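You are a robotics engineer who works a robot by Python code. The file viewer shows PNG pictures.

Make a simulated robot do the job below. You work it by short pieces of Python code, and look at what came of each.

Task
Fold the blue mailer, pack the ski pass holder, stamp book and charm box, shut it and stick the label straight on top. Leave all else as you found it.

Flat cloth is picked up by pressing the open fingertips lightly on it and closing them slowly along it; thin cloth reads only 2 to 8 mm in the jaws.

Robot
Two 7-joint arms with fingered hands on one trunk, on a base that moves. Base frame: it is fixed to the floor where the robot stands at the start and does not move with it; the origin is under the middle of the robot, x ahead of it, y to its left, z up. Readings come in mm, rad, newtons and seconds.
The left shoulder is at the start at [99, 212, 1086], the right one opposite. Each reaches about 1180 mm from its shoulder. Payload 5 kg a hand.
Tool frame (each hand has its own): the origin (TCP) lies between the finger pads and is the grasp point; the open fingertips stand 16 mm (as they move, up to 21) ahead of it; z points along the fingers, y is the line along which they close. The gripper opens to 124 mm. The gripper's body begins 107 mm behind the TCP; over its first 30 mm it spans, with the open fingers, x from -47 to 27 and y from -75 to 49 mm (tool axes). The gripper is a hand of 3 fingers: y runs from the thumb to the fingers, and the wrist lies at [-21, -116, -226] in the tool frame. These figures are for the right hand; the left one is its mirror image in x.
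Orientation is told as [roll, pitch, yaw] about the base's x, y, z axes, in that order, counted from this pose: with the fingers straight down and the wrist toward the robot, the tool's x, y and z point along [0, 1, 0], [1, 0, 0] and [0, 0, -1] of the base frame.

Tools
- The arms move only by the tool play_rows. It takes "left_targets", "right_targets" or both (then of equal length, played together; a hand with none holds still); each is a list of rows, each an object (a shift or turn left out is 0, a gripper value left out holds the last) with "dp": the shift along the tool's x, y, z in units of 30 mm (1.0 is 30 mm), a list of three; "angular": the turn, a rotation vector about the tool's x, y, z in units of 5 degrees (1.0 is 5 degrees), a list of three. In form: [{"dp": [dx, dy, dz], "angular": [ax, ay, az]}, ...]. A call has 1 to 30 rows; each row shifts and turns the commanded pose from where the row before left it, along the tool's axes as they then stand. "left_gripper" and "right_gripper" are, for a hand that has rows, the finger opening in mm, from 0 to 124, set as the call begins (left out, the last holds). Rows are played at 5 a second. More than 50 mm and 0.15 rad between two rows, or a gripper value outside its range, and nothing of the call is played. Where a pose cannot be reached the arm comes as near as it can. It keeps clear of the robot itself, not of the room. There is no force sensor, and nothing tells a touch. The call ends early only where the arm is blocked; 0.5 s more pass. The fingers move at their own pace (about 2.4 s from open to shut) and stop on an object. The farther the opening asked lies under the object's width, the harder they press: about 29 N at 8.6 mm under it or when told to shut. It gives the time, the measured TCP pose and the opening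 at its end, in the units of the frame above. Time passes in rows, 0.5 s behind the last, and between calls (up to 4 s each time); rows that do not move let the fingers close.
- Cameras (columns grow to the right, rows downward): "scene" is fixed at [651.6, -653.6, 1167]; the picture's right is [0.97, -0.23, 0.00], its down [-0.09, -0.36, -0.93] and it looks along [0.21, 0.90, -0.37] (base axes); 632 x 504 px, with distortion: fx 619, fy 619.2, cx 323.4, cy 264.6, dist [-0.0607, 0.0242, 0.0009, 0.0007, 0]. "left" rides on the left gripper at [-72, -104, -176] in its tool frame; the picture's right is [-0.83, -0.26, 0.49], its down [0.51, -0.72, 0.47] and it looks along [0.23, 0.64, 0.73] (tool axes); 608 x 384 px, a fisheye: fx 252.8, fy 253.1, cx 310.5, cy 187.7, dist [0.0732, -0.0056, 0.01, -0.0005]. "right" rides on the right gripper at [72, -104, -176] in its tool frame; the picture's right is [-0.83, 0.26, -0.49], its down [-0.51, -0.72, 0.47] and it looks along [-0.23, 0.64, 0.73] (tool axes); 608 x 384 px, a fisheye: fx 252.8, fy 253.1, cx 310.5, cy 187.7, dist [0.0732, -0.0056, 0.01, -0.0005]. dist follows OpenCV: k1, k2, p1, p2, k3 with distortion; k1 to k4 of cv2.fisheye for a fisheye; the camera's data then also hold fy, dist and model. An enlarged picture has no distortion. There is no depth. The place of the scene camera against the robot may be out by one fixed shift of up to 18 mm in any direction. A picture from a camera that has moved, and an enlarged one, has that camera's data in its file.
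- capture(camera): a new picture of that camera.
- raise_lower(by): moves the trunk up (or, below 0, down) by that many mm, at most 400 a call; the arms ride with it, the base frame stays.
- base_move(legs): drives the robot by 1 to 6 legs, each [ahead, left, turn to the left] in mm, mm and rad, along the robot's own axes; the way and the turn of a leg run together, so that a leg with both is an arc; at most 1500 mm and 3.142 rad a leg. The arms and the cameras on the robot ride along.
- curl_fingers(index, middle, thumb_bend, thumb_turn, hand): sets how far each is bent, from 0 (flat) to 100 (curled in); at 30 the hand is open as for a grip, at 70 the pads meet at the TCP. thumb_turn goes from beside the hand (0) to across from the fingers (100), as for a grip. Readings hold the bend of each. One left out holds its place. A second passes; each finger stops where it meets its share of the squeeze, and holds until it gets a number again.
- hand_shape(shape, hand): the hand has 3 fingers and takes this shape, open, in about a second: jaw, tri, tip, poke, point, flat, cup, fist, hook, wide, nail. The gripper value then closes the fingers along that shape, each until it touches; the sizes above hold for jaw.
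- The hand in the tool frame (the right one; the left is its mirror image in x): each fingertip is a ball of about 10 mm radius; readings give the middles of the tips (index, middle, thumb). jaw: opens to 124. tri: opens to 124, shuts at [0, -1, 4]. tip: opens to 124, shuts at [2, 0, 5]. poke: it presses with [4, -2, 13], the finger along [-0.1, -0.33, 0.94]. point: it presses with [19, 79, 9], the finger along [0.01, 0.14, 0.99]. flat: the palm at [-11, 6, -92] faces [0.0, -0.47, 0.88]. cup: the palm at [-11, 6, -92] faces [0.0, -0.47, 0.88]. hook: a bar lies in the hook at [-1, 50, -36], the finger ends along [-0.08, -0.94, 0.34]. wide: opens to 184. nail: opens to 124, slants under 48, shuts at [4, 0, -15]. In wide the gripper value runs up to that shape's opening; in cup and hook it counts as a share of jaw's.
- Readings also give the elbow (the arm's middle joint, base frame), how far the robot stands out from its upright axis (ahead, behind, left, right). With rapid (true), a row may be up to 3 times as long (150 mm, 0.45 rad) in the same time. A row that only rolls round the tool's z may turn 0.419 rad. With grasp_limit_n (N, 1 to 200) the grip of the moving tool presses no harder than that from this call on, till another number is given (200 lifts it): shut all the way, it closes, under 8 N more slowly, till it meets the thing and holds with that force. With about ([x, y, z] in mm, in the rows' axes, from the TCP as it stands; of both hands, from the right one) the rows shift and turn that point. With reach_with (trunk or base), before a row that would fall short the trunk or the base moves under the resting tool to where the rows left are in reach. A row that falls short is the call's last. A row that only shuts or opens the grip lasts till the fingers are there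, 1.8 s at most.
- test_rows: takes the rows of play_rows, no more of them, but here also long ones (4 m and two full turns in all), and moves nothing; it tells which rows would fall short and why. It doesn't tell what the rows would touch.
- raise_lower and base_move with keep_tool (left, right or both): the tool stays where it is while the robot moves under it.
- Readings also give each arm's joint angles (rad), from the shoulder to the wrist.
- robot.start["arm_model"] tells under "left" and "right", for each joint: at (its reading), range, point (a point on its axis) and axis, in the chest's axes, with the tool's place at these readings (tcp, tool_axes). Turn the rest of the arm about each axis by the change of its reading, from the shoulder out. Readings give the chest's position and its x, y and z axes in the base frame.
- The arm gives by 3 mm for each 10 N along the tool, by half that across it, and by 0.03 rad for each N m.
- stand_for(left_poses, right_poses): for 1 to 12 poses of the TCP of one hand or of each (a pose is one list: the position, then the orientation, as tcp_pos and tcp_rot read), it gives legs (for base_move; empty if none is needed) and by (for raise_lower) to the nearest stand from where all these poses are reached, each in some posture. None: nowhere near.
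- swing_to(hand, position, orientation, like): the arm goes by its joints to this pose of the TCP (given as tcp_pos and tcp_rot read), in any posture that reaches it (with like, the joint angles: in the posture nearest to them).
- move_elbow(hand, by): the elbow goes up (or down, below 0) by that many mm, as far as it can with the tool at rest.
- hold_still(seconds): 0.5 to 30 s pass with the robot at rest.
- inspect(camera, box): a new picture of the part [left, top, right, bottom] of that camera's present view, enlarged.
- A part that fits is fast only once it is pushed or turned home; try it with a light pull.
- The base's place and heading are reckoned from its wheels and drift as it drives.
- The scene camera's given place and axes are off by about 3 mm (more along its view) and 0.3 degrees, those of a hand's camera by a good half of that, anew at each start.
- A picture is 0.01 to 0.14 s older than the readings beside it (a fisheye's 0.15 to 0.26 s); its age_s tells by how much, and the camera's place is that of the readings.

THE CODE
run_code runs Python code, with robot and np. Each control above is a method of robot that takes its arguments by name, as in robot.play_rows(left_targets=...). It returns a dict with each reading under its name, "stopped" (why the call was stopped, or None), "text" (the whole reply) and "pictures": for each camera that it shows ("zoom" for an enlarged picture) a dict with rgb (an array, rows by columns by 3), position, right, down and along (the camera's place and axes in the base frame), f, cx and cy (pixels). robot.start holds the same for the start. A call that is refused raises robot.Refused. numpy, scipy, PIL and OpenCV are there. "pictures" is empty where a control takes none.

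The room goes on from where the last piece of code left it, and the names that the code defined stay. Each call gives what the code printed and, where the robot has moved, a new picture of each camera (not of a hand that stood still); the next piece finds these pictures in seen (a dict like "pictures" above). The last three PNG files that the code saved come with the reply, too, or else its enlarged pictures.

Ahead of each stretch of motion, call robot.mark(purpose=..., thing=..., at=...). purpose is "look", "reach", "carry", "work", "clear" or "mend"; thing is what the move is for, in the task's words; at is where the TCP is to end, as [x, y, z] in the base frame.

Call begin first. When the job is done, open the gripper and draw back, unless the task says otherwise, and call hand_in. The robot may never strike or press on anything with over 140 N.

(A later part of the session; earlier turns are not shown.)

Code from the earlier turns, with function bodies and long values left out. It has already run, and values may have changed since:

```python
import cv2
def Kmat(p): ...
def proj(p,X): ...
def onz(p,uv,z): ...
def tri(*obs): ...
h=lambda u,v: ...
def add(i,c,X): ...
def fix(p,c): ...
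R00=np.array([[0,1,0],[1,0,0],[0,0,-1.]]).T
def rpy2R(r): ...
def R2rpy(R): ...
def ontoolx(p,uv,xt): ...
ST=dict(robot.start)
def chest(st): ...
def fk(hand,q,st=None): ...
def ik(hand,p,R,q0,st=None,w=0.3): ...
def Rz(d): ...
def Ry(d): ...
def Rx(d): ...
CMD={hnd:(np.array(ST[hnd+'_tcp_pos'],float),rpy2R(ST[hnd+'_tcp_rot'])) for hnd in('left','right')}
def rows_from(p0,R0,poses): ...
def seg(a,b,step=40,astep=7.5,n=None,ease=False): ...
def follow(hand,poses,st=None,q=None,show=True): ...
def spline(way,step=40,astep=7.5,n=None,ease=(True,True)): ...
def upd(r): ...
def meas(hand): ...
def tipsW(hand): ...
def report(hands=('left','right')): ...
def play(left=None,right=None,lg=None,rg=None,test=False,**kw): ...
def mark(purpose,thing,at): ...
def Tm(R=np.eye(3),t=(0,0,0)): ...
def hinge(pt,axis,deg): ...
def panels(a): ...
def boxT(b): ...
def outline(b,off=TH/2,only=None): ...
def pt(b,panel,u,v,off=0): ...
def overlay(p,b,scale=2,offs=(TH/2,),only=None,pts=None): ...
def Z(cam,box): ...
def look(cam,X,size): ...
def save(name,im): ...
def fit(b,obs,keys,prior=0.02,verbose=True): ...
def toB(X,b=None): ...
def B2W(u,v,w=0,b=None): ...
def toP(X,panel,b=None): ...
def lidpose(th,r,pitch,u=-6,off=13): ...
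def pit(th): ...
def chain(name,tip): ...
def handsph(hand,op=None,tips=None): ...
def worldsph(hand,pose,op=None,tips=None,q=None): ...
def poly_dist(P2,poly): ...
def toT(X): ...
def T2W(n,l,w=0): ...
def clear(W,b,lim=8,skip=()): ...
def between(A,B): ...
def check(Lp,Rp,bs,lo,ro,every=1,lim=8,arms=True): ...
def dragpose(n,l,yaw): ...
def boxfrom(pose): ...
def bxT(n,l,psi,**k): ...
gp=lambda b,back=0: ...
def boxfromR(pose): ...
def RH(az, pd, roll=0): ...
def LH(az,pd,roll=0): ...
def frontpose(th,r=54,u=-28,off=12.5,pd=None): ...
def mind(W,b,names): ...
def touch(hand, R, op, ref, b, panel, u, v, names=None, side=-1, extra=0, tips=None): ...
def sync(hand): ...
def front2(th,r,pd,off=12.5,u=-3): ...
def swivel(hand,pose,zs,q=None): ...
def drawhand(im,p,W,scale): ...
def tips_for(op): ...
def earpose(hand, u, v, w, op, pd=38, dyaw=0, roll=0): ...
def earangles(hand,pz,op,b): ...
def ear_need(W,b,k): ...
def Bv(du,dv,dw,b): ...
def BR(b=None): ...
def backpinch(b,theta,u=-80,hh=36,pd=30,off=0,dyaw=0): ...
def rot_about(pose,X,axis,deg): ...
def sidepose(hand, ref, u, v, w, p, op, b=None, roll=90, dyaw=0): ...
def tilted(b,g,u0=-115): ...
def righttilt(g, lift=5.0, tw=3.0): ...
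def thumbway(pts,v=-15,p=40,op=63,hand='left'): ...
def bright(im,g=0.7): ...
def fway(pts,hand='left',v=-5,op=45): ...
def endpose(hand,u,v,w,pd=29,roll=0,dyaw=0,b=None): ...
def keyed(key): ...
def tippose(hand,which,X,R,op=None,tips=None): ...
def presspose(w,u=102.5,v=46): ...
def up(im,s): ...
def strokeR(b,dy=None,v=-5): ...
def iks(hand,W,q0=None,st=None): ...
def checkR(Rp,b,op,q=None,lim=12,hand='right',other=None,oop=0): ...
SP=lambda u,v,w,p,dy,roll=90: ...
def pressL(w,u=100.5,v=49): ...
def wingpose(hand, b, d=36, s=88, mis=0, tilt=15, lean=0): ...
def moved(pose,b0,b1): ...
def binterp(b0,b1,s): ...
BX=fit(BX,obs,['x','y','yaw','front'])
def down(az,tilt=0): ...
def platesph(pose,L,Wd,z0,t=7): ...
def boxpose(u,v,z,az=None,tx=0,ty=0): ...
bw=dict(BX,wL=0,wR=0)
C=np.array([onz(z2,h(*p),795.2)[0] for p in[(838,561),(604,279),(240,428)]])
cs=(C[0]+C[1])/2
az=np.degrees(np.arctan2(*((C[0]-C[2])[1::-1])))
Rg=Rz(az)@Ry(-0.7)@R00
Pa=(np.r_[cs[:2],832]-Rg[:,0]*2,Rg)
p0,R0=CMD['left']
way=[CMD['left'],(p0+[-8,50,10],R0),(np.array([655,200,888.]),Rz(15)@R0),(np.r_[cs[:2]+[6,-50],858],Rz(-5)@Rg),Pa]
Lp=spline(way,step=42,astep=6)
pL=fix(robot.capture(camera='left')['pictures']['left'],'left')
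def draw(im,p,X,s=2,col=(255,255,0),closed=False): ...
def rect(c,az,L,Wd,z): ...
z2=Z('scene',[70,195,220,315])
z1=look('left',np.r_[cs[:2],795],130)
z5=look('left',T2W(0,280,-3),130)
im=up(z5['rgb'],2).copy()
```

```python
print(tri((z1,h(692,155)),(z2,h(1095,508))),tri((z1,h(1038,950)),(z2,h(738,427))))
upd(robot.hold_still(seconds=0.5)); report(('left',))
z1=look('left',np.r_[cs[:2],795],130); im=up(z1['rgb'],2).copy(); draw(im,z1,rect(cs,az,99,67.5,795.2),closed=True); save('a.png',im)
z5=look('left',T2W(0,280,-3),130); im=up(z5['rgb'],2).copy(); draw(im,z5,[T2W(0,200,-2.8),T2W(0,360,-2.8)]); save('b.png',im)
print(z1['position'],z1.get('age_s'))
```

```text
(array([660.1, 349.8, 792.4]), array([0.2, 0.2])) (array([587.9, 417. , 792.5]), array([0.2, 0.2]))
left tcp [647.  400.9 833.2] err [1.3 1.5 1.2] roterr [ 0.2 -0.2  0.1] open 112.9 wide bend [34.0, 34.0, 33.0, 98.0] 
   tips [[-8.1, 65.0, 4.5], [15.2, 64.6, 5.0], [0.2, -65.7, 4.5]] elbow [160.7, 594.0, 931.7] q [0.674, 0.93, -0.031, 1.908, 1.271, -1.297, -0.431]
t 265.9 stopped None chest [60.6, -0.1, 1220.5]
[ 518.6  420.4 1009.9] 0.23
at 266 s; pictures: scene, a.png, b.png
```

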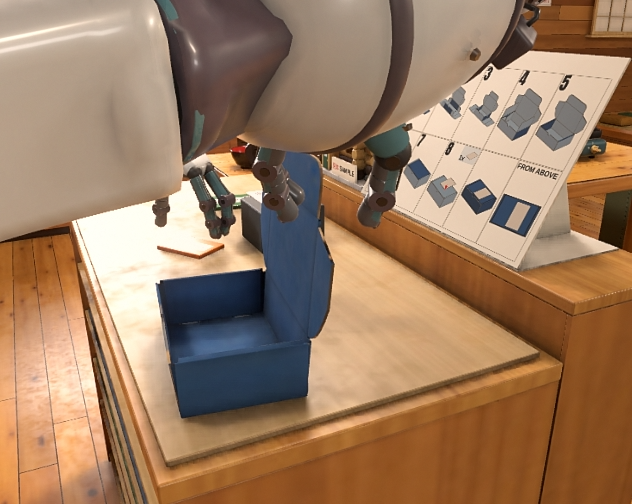

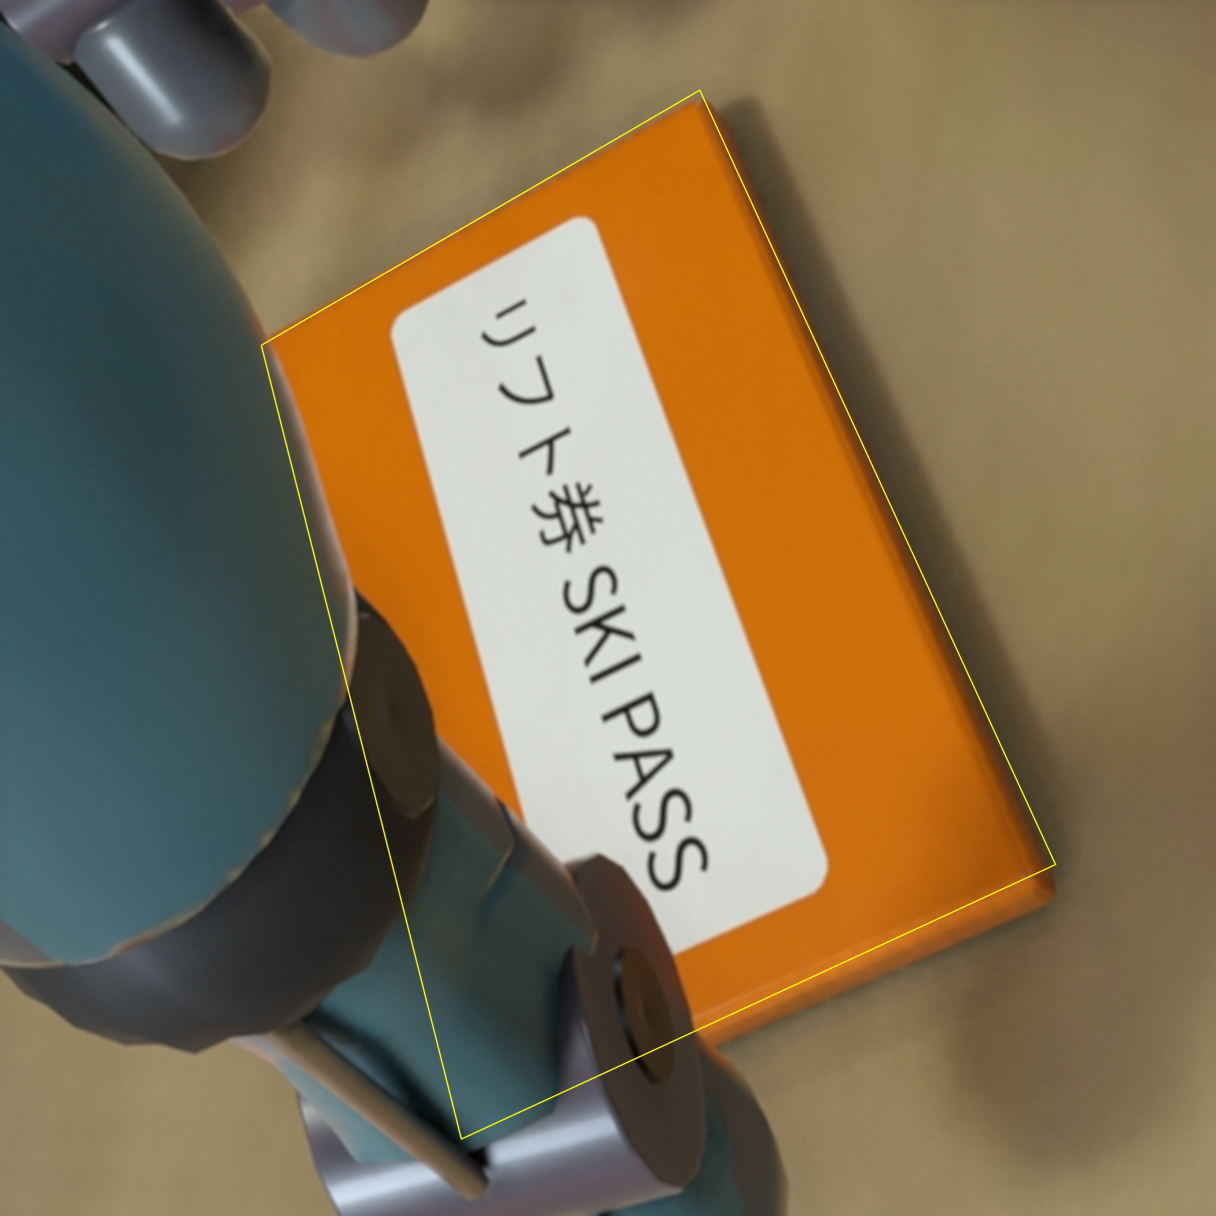

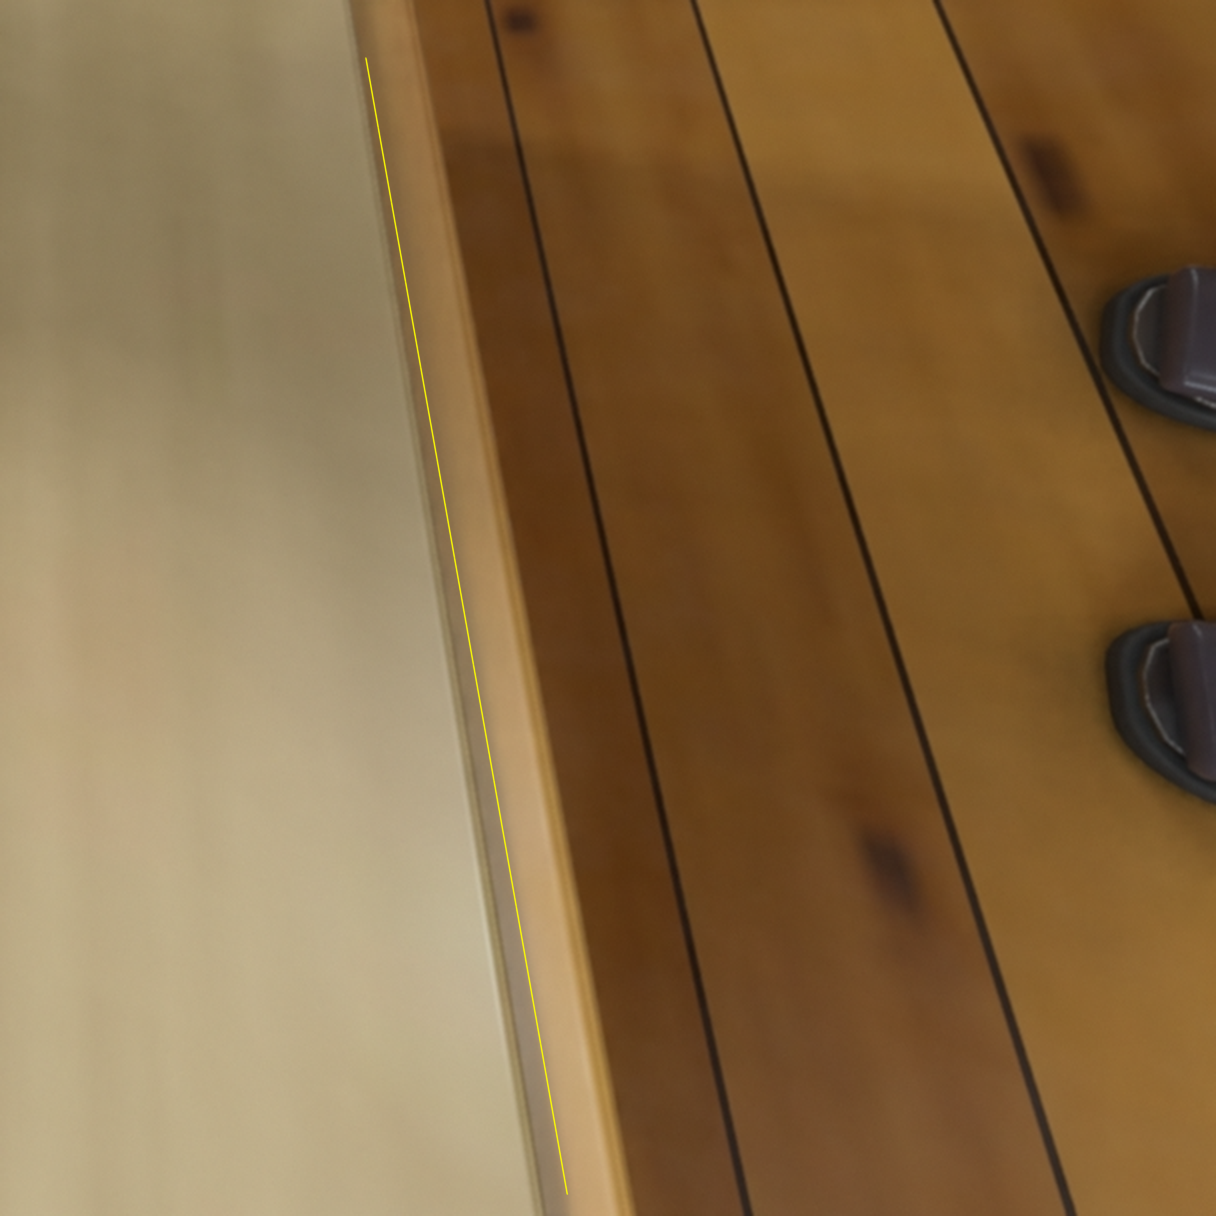

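```python
ne=toT(onz(z5,h(438,600),788.4))[0]; print('mat edge',ne, toT(onz(z5,h(520,1150),788.4)))
ne=ne[0]
def cage(c,a,z): R=Rz(a)@Ry(-0.5)@R00; return (np.r_[c[:2],z]-R[:,0]*2,R)
c1=T2W(ne+9.5,262)
mark('mend','ski pass holder',cage(cs,az,803.3)[0])
r=play(left=[cage(cs,az,z) for z in (824,813,806,803.3)],lg=108)
r=play(left=[cage(cs,az,803.3)]*2,lg=98,grasp_limit_n=8)
report(('left',))
Lp=spline([cage(cs,az,803.3),cage(cs*.55+c1*.45+[0,3,0],az+33,803.3),cage(T2W(ne+40,264),12,803.3),cage(c1,13.2,803.3)],step=17,astep=5.5); print(len(Lp))
mark('mend','ski pass holder: pull it over the edge of the mat',Lp[-1][0])
r=play(left=Lp)
report(('left',))
z2=Z('scene',[70,205,190,301]); im=up(z2['rgb'],2).copy(); draw(im,z2,rect(c1,13.2,99,67.5,795.2),closed=True); save('c.png',im)
z1=look('left',np.r_[c1[:2],795],160); im=up(z1['rgb'],2).copy(); draw(im,z1,rect(c1,13.2,99,67.5,795.2),closed=True); draw(im,z1,[T2W(ne,200,-2.8),T2W(ne,360,-2.8)]); save('a.png',im)
```

```text
mat edge [  2.5 293.7 788.4] [[  3.4 357.3 788.4]]
left tcp [646.  399.4 805.2] err [ 0.3 -0.   1.9] roterr [ 0.1  0.2 -0. ] open 96.2 wide bend [39.0, 39.0, 39.0, 98.0] 
   tips [[-7.9, 56.9, 5.2], [15.0, 57.8, 4.3], [0.2, -59.7, 2.8]] elbow [154.0, 588.7, 923.6] q [0.648, 0.913, -0.049, 1.887, 1.248, -1.264, -0.456]
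t 269.0 stopped None chest [60.5, -0.1, 1220.5]
14
left tcp [498.7 333.7 805. ] err [-1.2 -1.2  1.7] roterr [-0.3 -0.3 -0.1] open 94.4 wide bend [39.0, 39.0, 40.0, 99.0] 
   tips [[-7.9, 56.9, 5.2], [15.0, 57.8, 4.3], [0.2, -59.7, 2.8]] elbow [22.9, 511.0, 839.5] q [0.264, 0.672, 0.084, 2.473, 0.351, -1.555, 0.658]
t 272.0 stopped None chest [60.5, -0.2, 1220.6]
at 272 s; pictures: scene, left, c.png, a.png
```

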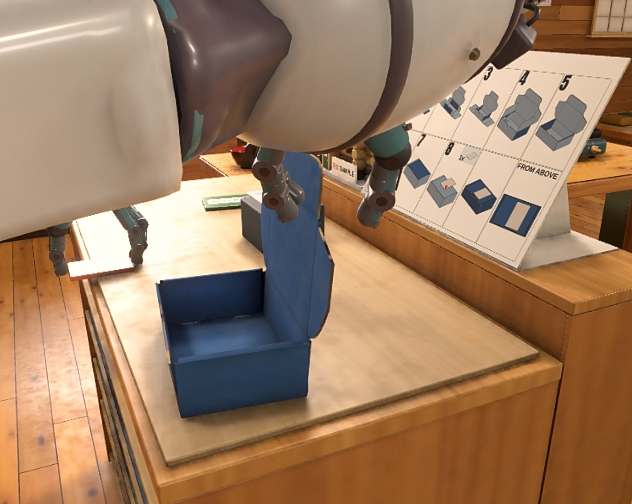

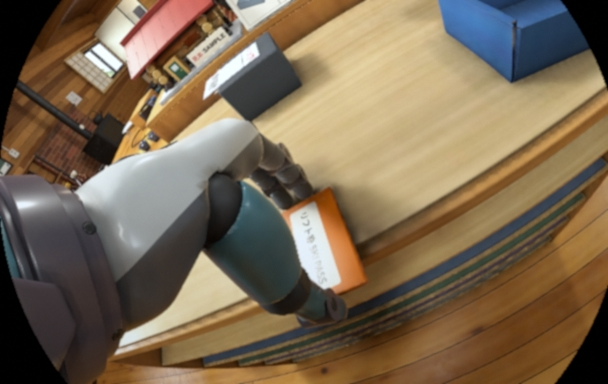

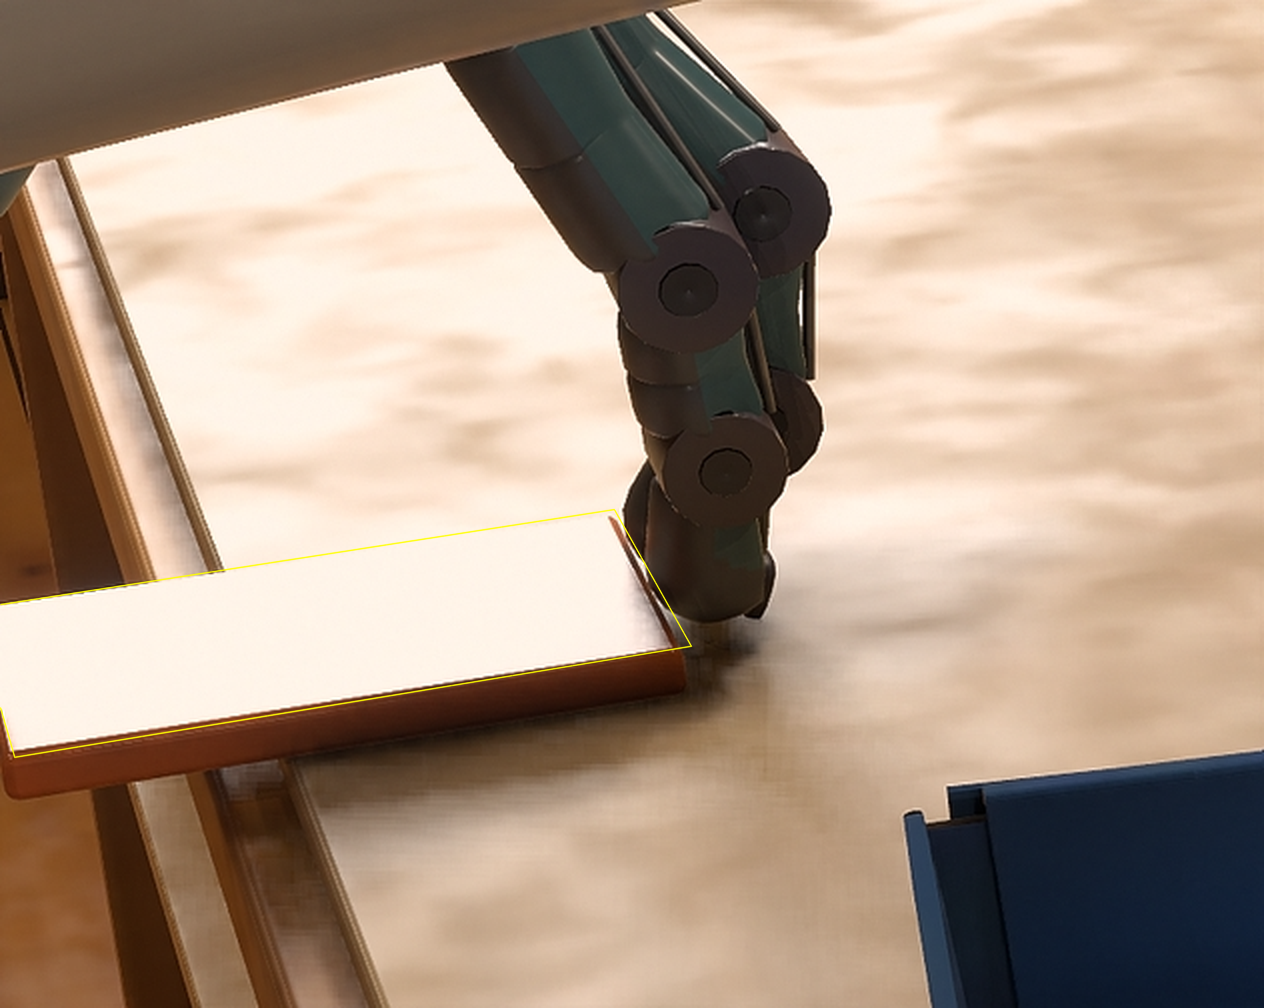

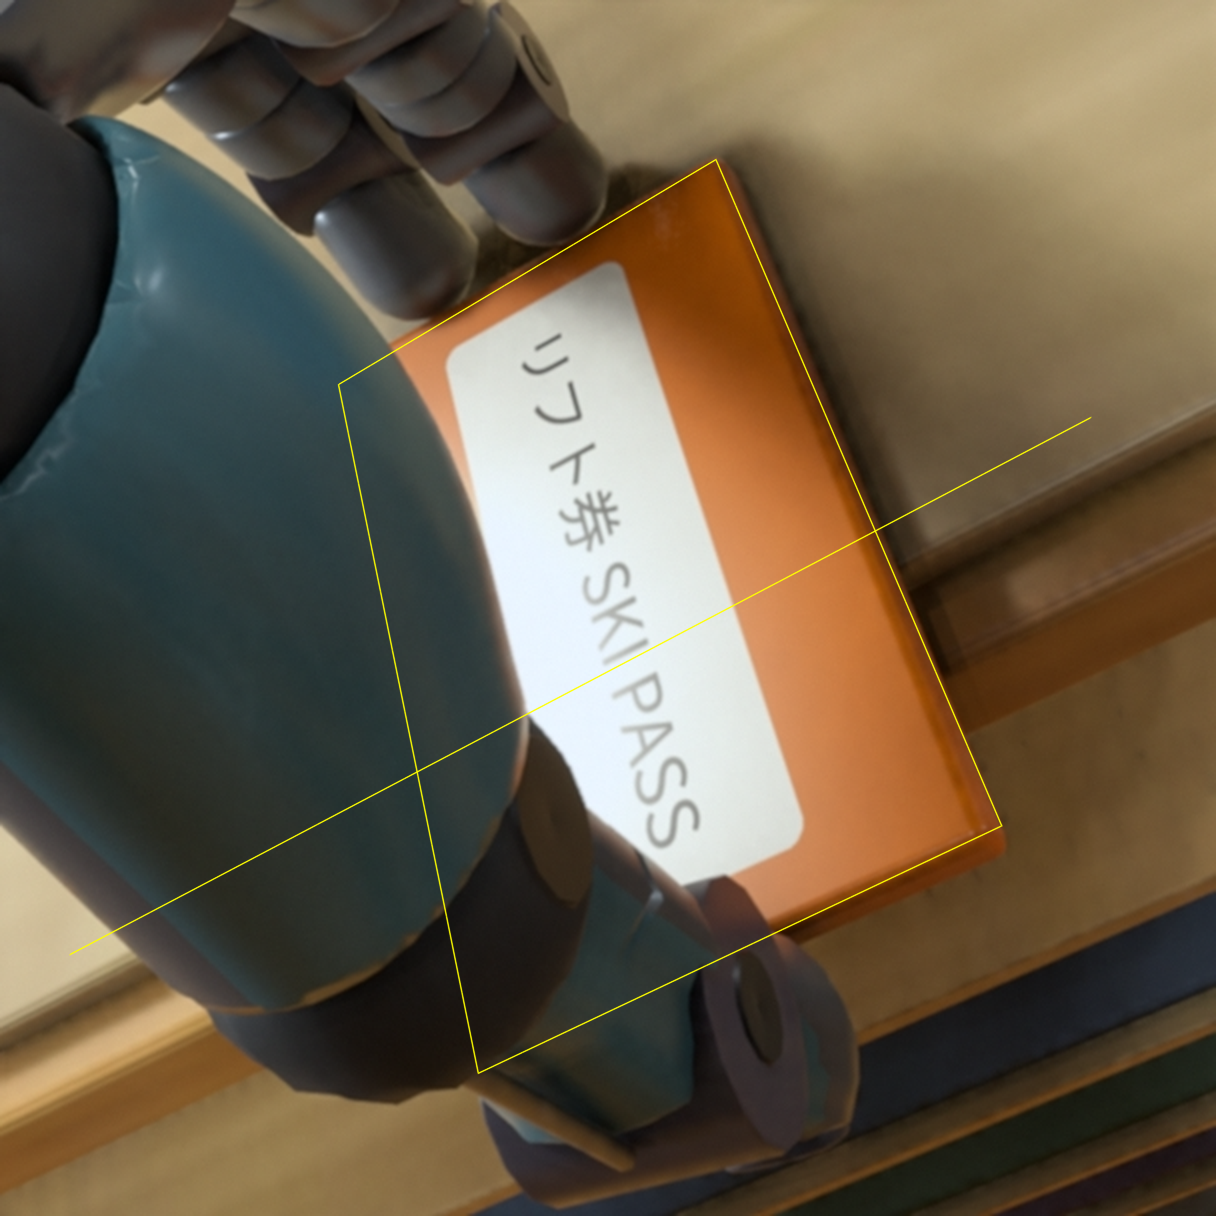

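```python
Rs=Rz(-76.8)@Ry(-1.0)@R00
Ps=(np.r_[T2W(-23.5,262)[:2],797.6],Rs)
p0,R0=CMD['left']
rows=spline([CMD['left'],(p0+[0,0,9],R0),(p0+[-3,0,17],Rz(-10)@R0),(np.r_[Ps[0][:2]*.8+p0[:2]*.2,821],Rz(14)@Rs),(np.r_[Ps[0][:2],814],Rs),Ps],step=9,astep=8.2); print(len(rows),[round(p[2]) for p,_ in rows])
checkR(rows[::3]+rows[-1:],bw,82,hand='left',lim=4,oop=50)
mark('mend','ski pass holder',Ps[0])
r=play(left=rows[:3],lg=104,grasp_limit_n=200)
r=play(left=rows[3:]+[Ps],lg=83)
report(('left',)); print(toT(tipsW('left')))
z2=Z('scene',[50,205,170,301]); im=up(z2['rgb'],2).copy(); draw(im,z2,rect(c1,13.2,99,67.5,795.2),closed=True); save('c.png',im)
z1=look('left',np.r_[c1[:2],795],160); im=up(z1['rgb'],2).copy(); draw(im,z1,rect(c1,13.2,99,67.5,795.2),closed=True); draw(im,z1,[T2W(ne,200,-2.8),T2W(ne,360,-2.8)]); save('a.png',im)
```

```text
16 [808, 816, 820, 821, 821, 821, 821, 821, 821, 821, 821, 820, 815, 807, 801, 798]
0 [500. 335. 808.] {} (442, 'cam', 'middle') [ 0.3  0.7  0.1  2.5  0.3 -1.6  0.7] 
1 [494. 335. 821.] {} (470, 'palm', 'middle') [ 0.2  0.7  0.2  2.5  0.6 -1.4  0.3] 
2 [486. 333. 821.] {} (463, 'index', 'middle') [ 0.2  0.7  0.3  2.4  1.  -1.4 -0.1] 
3 [476. 331. 821.] {} (453, 'middle', 'middle') [ 0.2  0.8  0.3  2.3  1.2 -1.4 -0.5] 
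4 [465. 329. 815.] {} (453, 'middle', 'middle') [ 0.3  0.8  0.2  2.2  1.4 -1.6 -0.9] 
5 [465. 329. 798.] {'mat:middle': -1} (460, 'middle', 'middle') [ 0.3  0.8  0.2  2.2  1.4 -1.6 -0.9] 
6 [465. 329. 798.] {'mat:middle': -1} (460, 'middle', 'middle') [ 0.3  0.8  0.2  2.2  1.4 -1.6 -0.9] 
left tcp [465.4 329.5 798. ] err [0.5 0.8 0.4] roterr [0.1 0.1 0.1] open 84.1 wide bend [43.0, 43.0, 43.0, 99.0] 
   tips [[-8.2, 51.6, 5.9], [15.3, 51.5, 5.1], [0.4, -52.4, 4.3]] elbow [59.1, 639.5, 990.2] q [0.264, 1.101, 0.07, 2.187, 1.583, -1.232, -0.885]
t 276.0 stopped None chest [60.4, 0.9, 1219.3]
[[-30.9 210.9 792.9]
 [ -7.4 211.1 793.7]
 [-22.6 315.  792.9]]
at 276 s; pictures: scene, left, c.png, a.png
```

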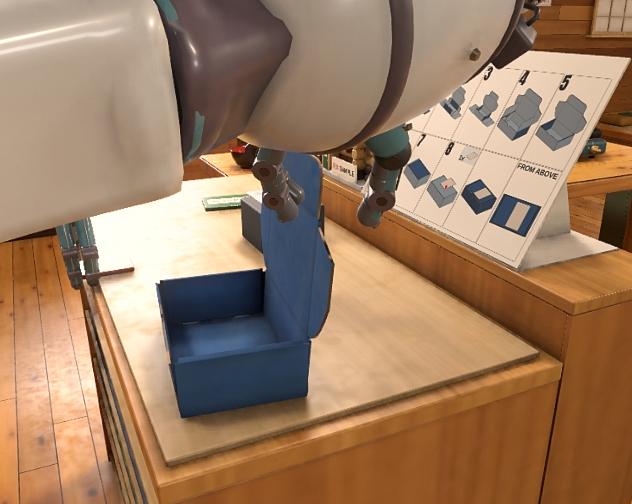

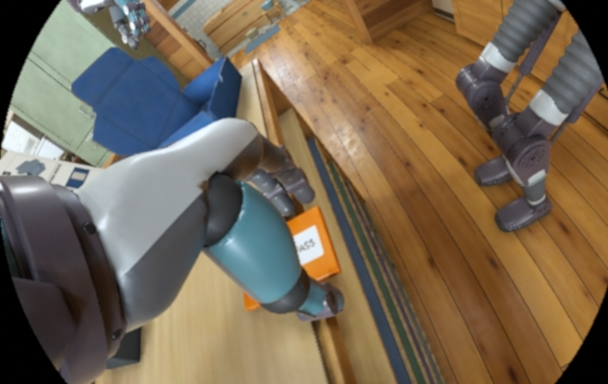

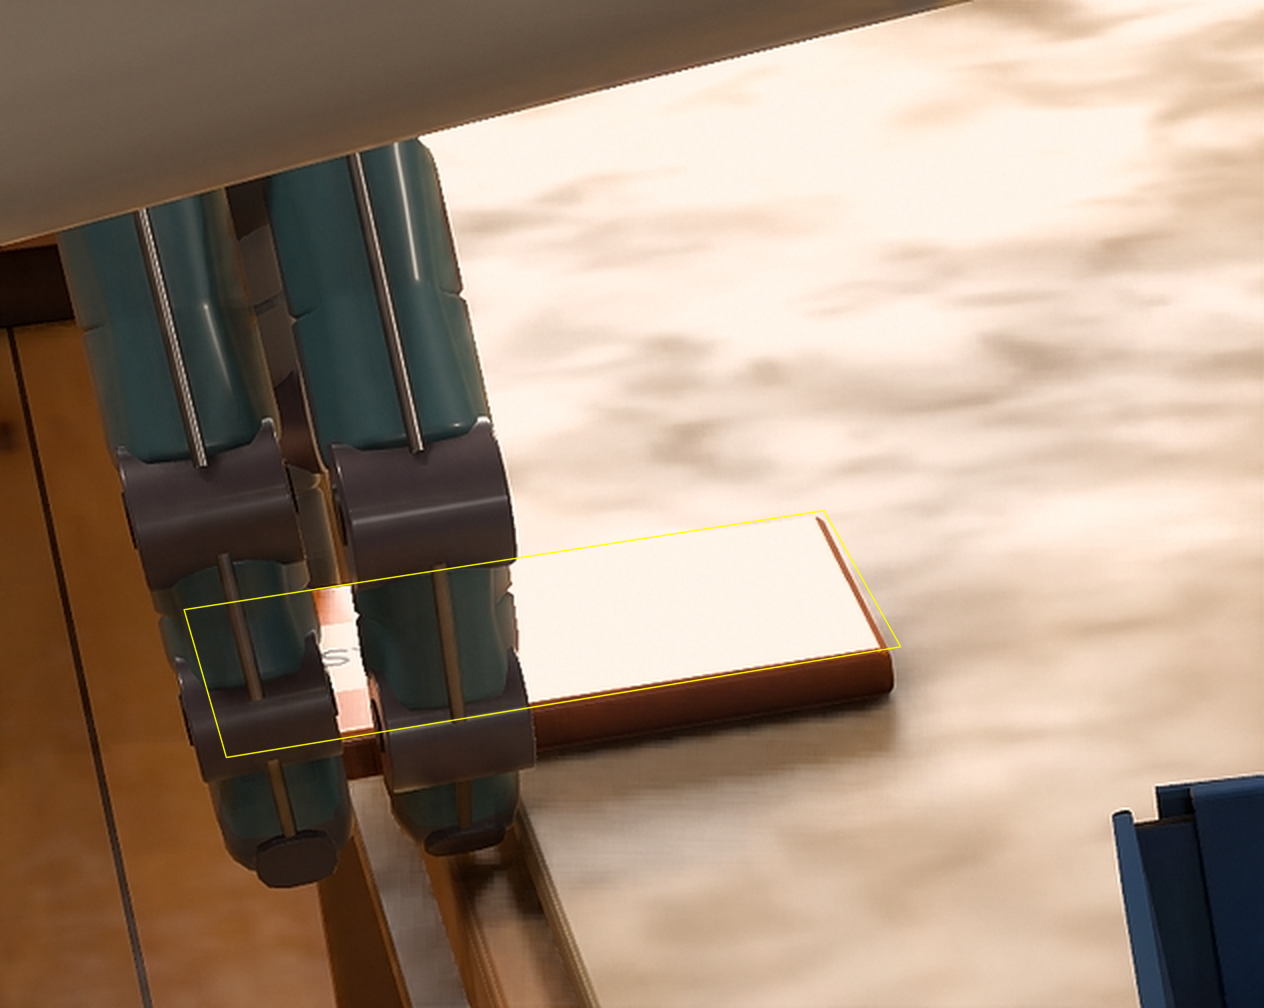

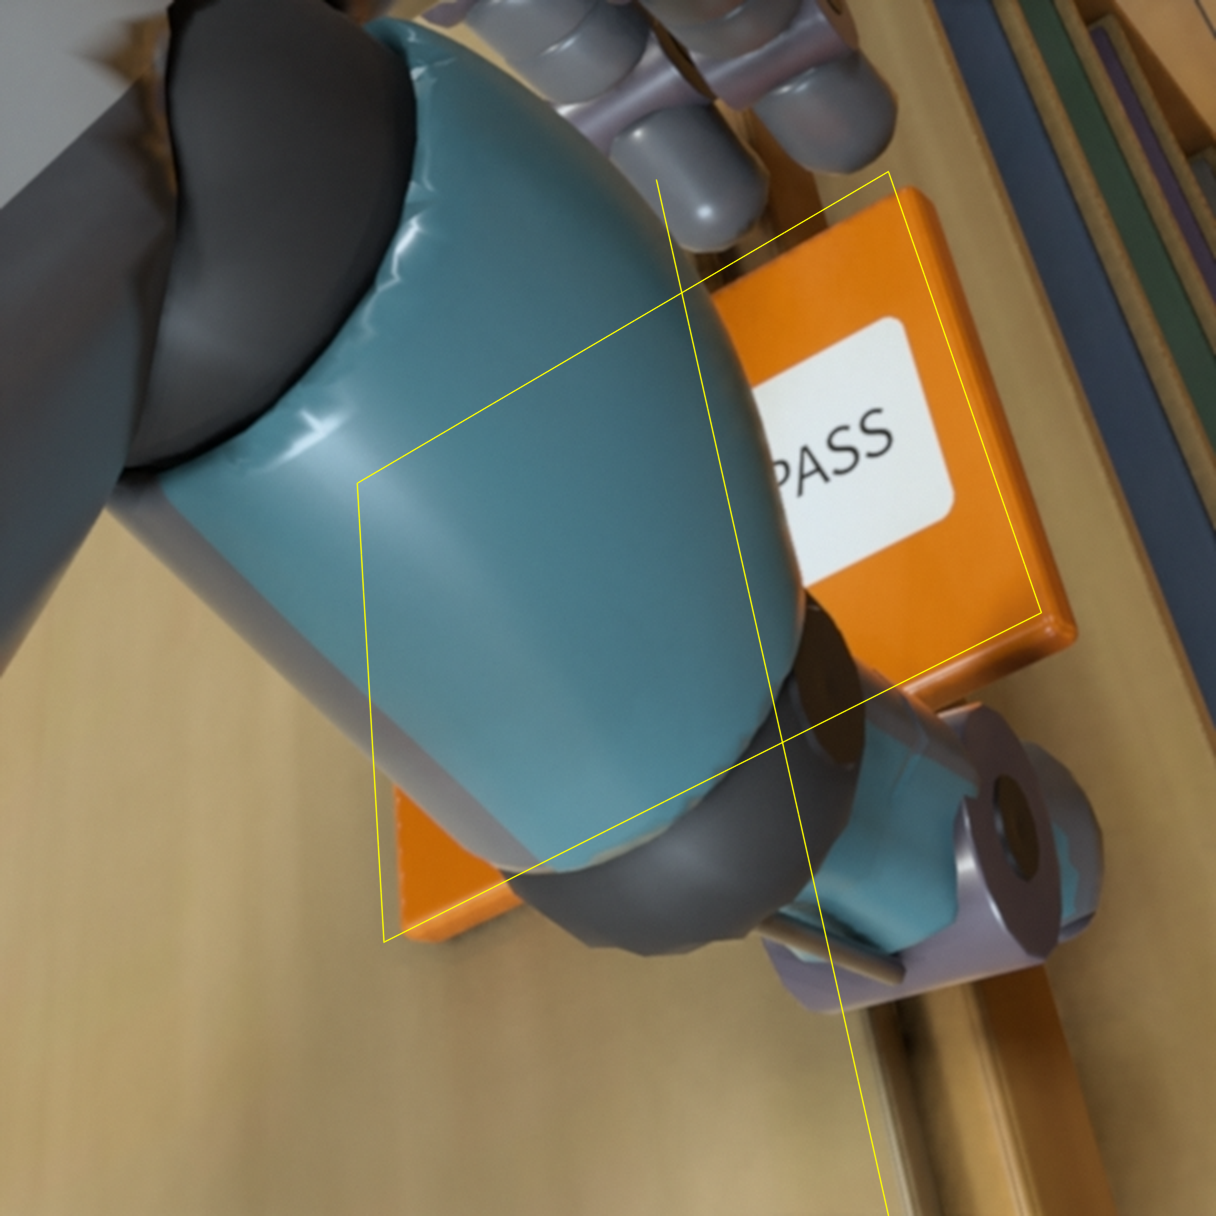

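```python
mark('reach','ski pass holder',Ps[0])
r=play(left=[Ps]*3,lg=0,grasp_limit_n=15)
report(('left',))
if 60<ST['left_opening']<70:
    Pin=boxpose(0,25,807,ty=-1); Pin=(Pin[0]+Pin[1][:,0]*2,Pin[1])
    way=[Ps,(Ps[0]+[0,-2,14],Rs),(np.array([505,275,858.]),Rs),(np.array([585,160,892.]),Rz(-4)@Rs),(np.r_[Pin[0][:2]+[-10,45],893],Pin[1]),(np.r_[Pin[0][:2],878],Pin[1])]
    Lp=spline(way,step=34,astep=5); print(len(Lp))
    def skisph(P): 
        g=np.array([(x,y,5.5) for x in np.linspace(-14,78,8) for y in np.linspace(-30,30,5)]); return np.c_[g@P[1].T+P[0],np.full(len(g),3.5),np.full(len(g),3)]
    print([clear(skisph(P),bw,15) for P in Lp+[(Pin[0]+[0,0,z],Pin[1]) for z in (50,25,0)]])
    checkR(Lp[::3]+[Pin],bw,66,hand='left',lim=12,oop=50)
    mark('carry','ski pass holder',Pin[0])
    r=play(left=Lp[:3]); report(('left',))
    z2=Z('scene',[50,185,190,297]); save('c.png',up(z2['rgb'],2))
    z1=look('left',CMD['left'][0],160); save('a.png',up(z1['rgb'],2))
```

```text
left tcp [465.4 329.4 798.2] err [0.5 0.7 0.6] roterr [0.1 0.1 0.1] open 62.1 wide bend [50.0, 50.0, 50.0, 100.0] 
   tips [[-8.1, 40.6, 4.8], [15.8, 41.3, 4.8], [-0.7, -42.9, 3.5]] elbow [59.1, 639.5, 990.2] q [0.264, 1.101, 0.07, 2.187, 1.583, -1.23, -0.885]
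t 277.7 stopped None chest [60.4, 0.9, 1219.3]
14
[{}, {}, {}, {}, {}, {}, {}, {}, {}, {}, {}, {}, {}, {}, {'back:palm': 14, 'lid:palm': 15}, {'back:palm': 12}, {'base:palm': 6, 'back:palm': 9, 'mat:palm': 9}]
0 [465. 326. 814.] {} (456, 'middle', 'middle') [ 0.3  1.1  0.1  2.2  1.6 -1.2 -0.9] 
1 [516. 261. 865.] {} (362, 'middle', 'middle') [ 0.7  0.9 -0.1  2.2  1.5 -1.5 -0.7] 
2 [571. 183. 890.] {} (264, 'middle', 'middle') [ 0.9  0.7 -0.3  2.1  1.4 -1.6 -0.6] 
3 [622.  97. 893.] {} (172, 'middle', 'middle') [ 1.1  0.5 -0.4  2.   1.3 -1.7 -0.6] 
4 [651.  13. 883.] {} (96, 'middle', 'middle') [ 1.1  0.4 -0.5  1.9  1.2 -1.7 -0.6] 
5 [653.   3. 807.] {'base:index': 2, 'base:middle': 1, 'base:thumb': 1, 'mat:index': 4, 'mat:middle': 4, 'mat:thumb': 4} (126, 'palm', 'middle') [ 1.1  0.4 -0.6  1.8  1.1 -1.6 -0.7] 
left tcp [497.  285.3 854.3] err [ 0.1 -0.   1.7] roterr [-0.  -0.   0.1] open 61.9 wide bend [51.0, 50.0, 51.0, 100.0] 
   tips [[-8.4, 39.9, 4.9], [15.8, 41.3, 4.8], [-0.7, -42.9, 3.5]] elbow [118.9, 633.2, 986.4] q [0.546, 1.084, -0.099, 2.217, 1.571, -1.306, -0.717]
t 278.9 stopped None chest [59.3, 0.2, 1220.7]
at 279 s; pictures: scene, left, c.png, a.png
```

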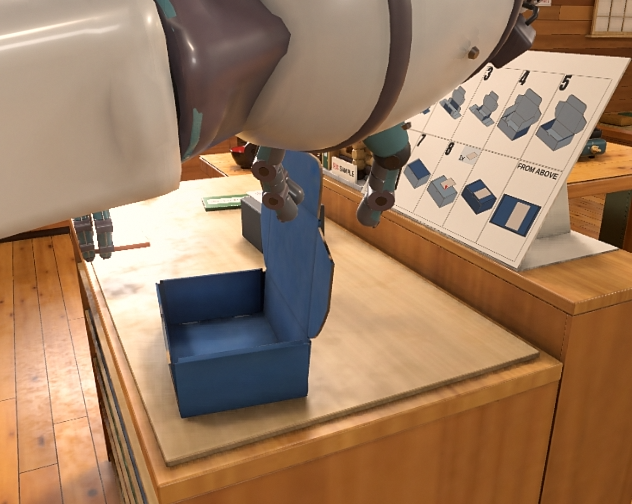

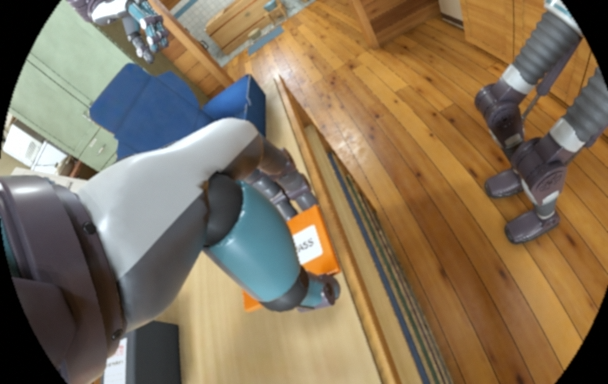

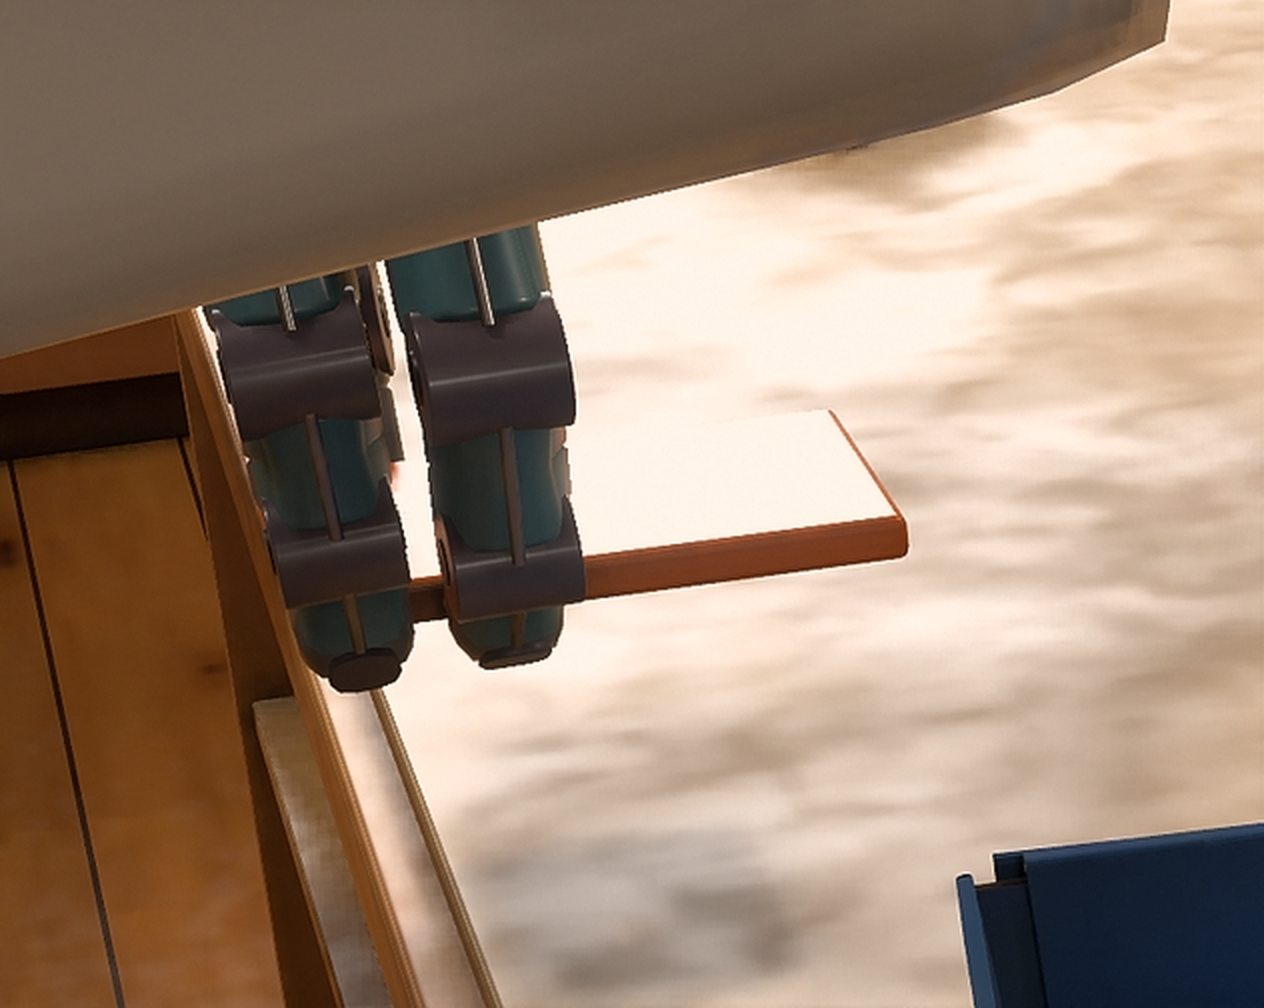

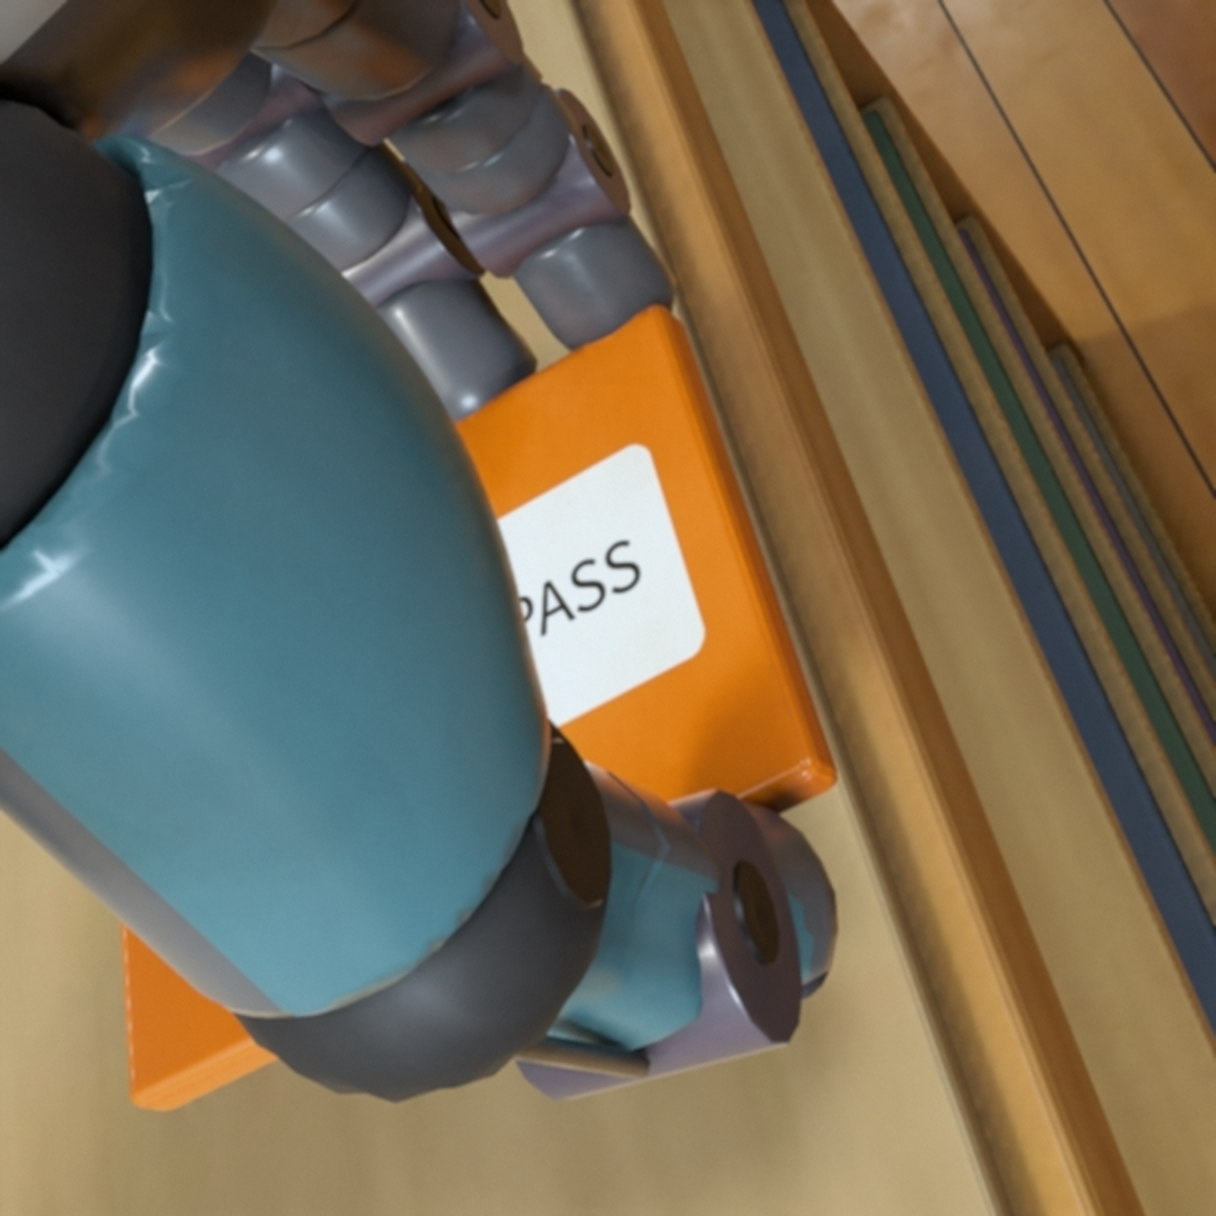

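```python
Pin=boxpose(0,23.5,808,ty=-1); Pin=(Pin[0]+Pin[1][:,0]*2,Pin[1])
way=[CMD['left'],(np.array([585,160,892.]),Rz(-4)@Rs),(np.r_[Pin[0][:2]+[-10,45],893],Pin[1]),(np.r_[Pin[0][:2],868],Pin[1]),(np.r_[Pin[0][:2],830],Pin[1]),Pin]
Lp=spline(way,step=34,astep=5); print(len(Lp),[clear(skisph(P),bw,8) for P in Lp])
mark('carry','ski pass holder',Pin[0])
r=play(left=Lp); report(('left',))
z2=Z('scene',[140,240,330,392]); save('c.png',bright(overlay(z2,BX,2,only=['base','front','oR']),1.4))
z1=look('left',CMD['left'][0],200); save('a.png',up(z1['rgb'],2))
```

```text
14 [{}, {}, {}, {}, {}, {}, {}, {}, {}, {}, {}, {}, {}, {'base:palm': 7, 'back:palm': 8}]
left tcp [653.8   2.6 808.1] err [-0.4 -0.4  0.1] roterr [ 0.  -0.1  0. ] open 61.2 wide bend [51.0, 50.0, 51.0, 100.0] 
   tips [[-8.4, 39.9, 4.9], [14.9, 40.4, 4.7], [-1.0, -42.9, 3.3]] elbow [365.3, 411.5, 883.0] q [1.166, 0.48, -0.716, 1.822, 1.218, -1.429, -0.613]
t 282.3 stopped None chest [60.1, -0.2, 1220.8]
at 282 s; pictures: scene, left, c.png, a.png
```

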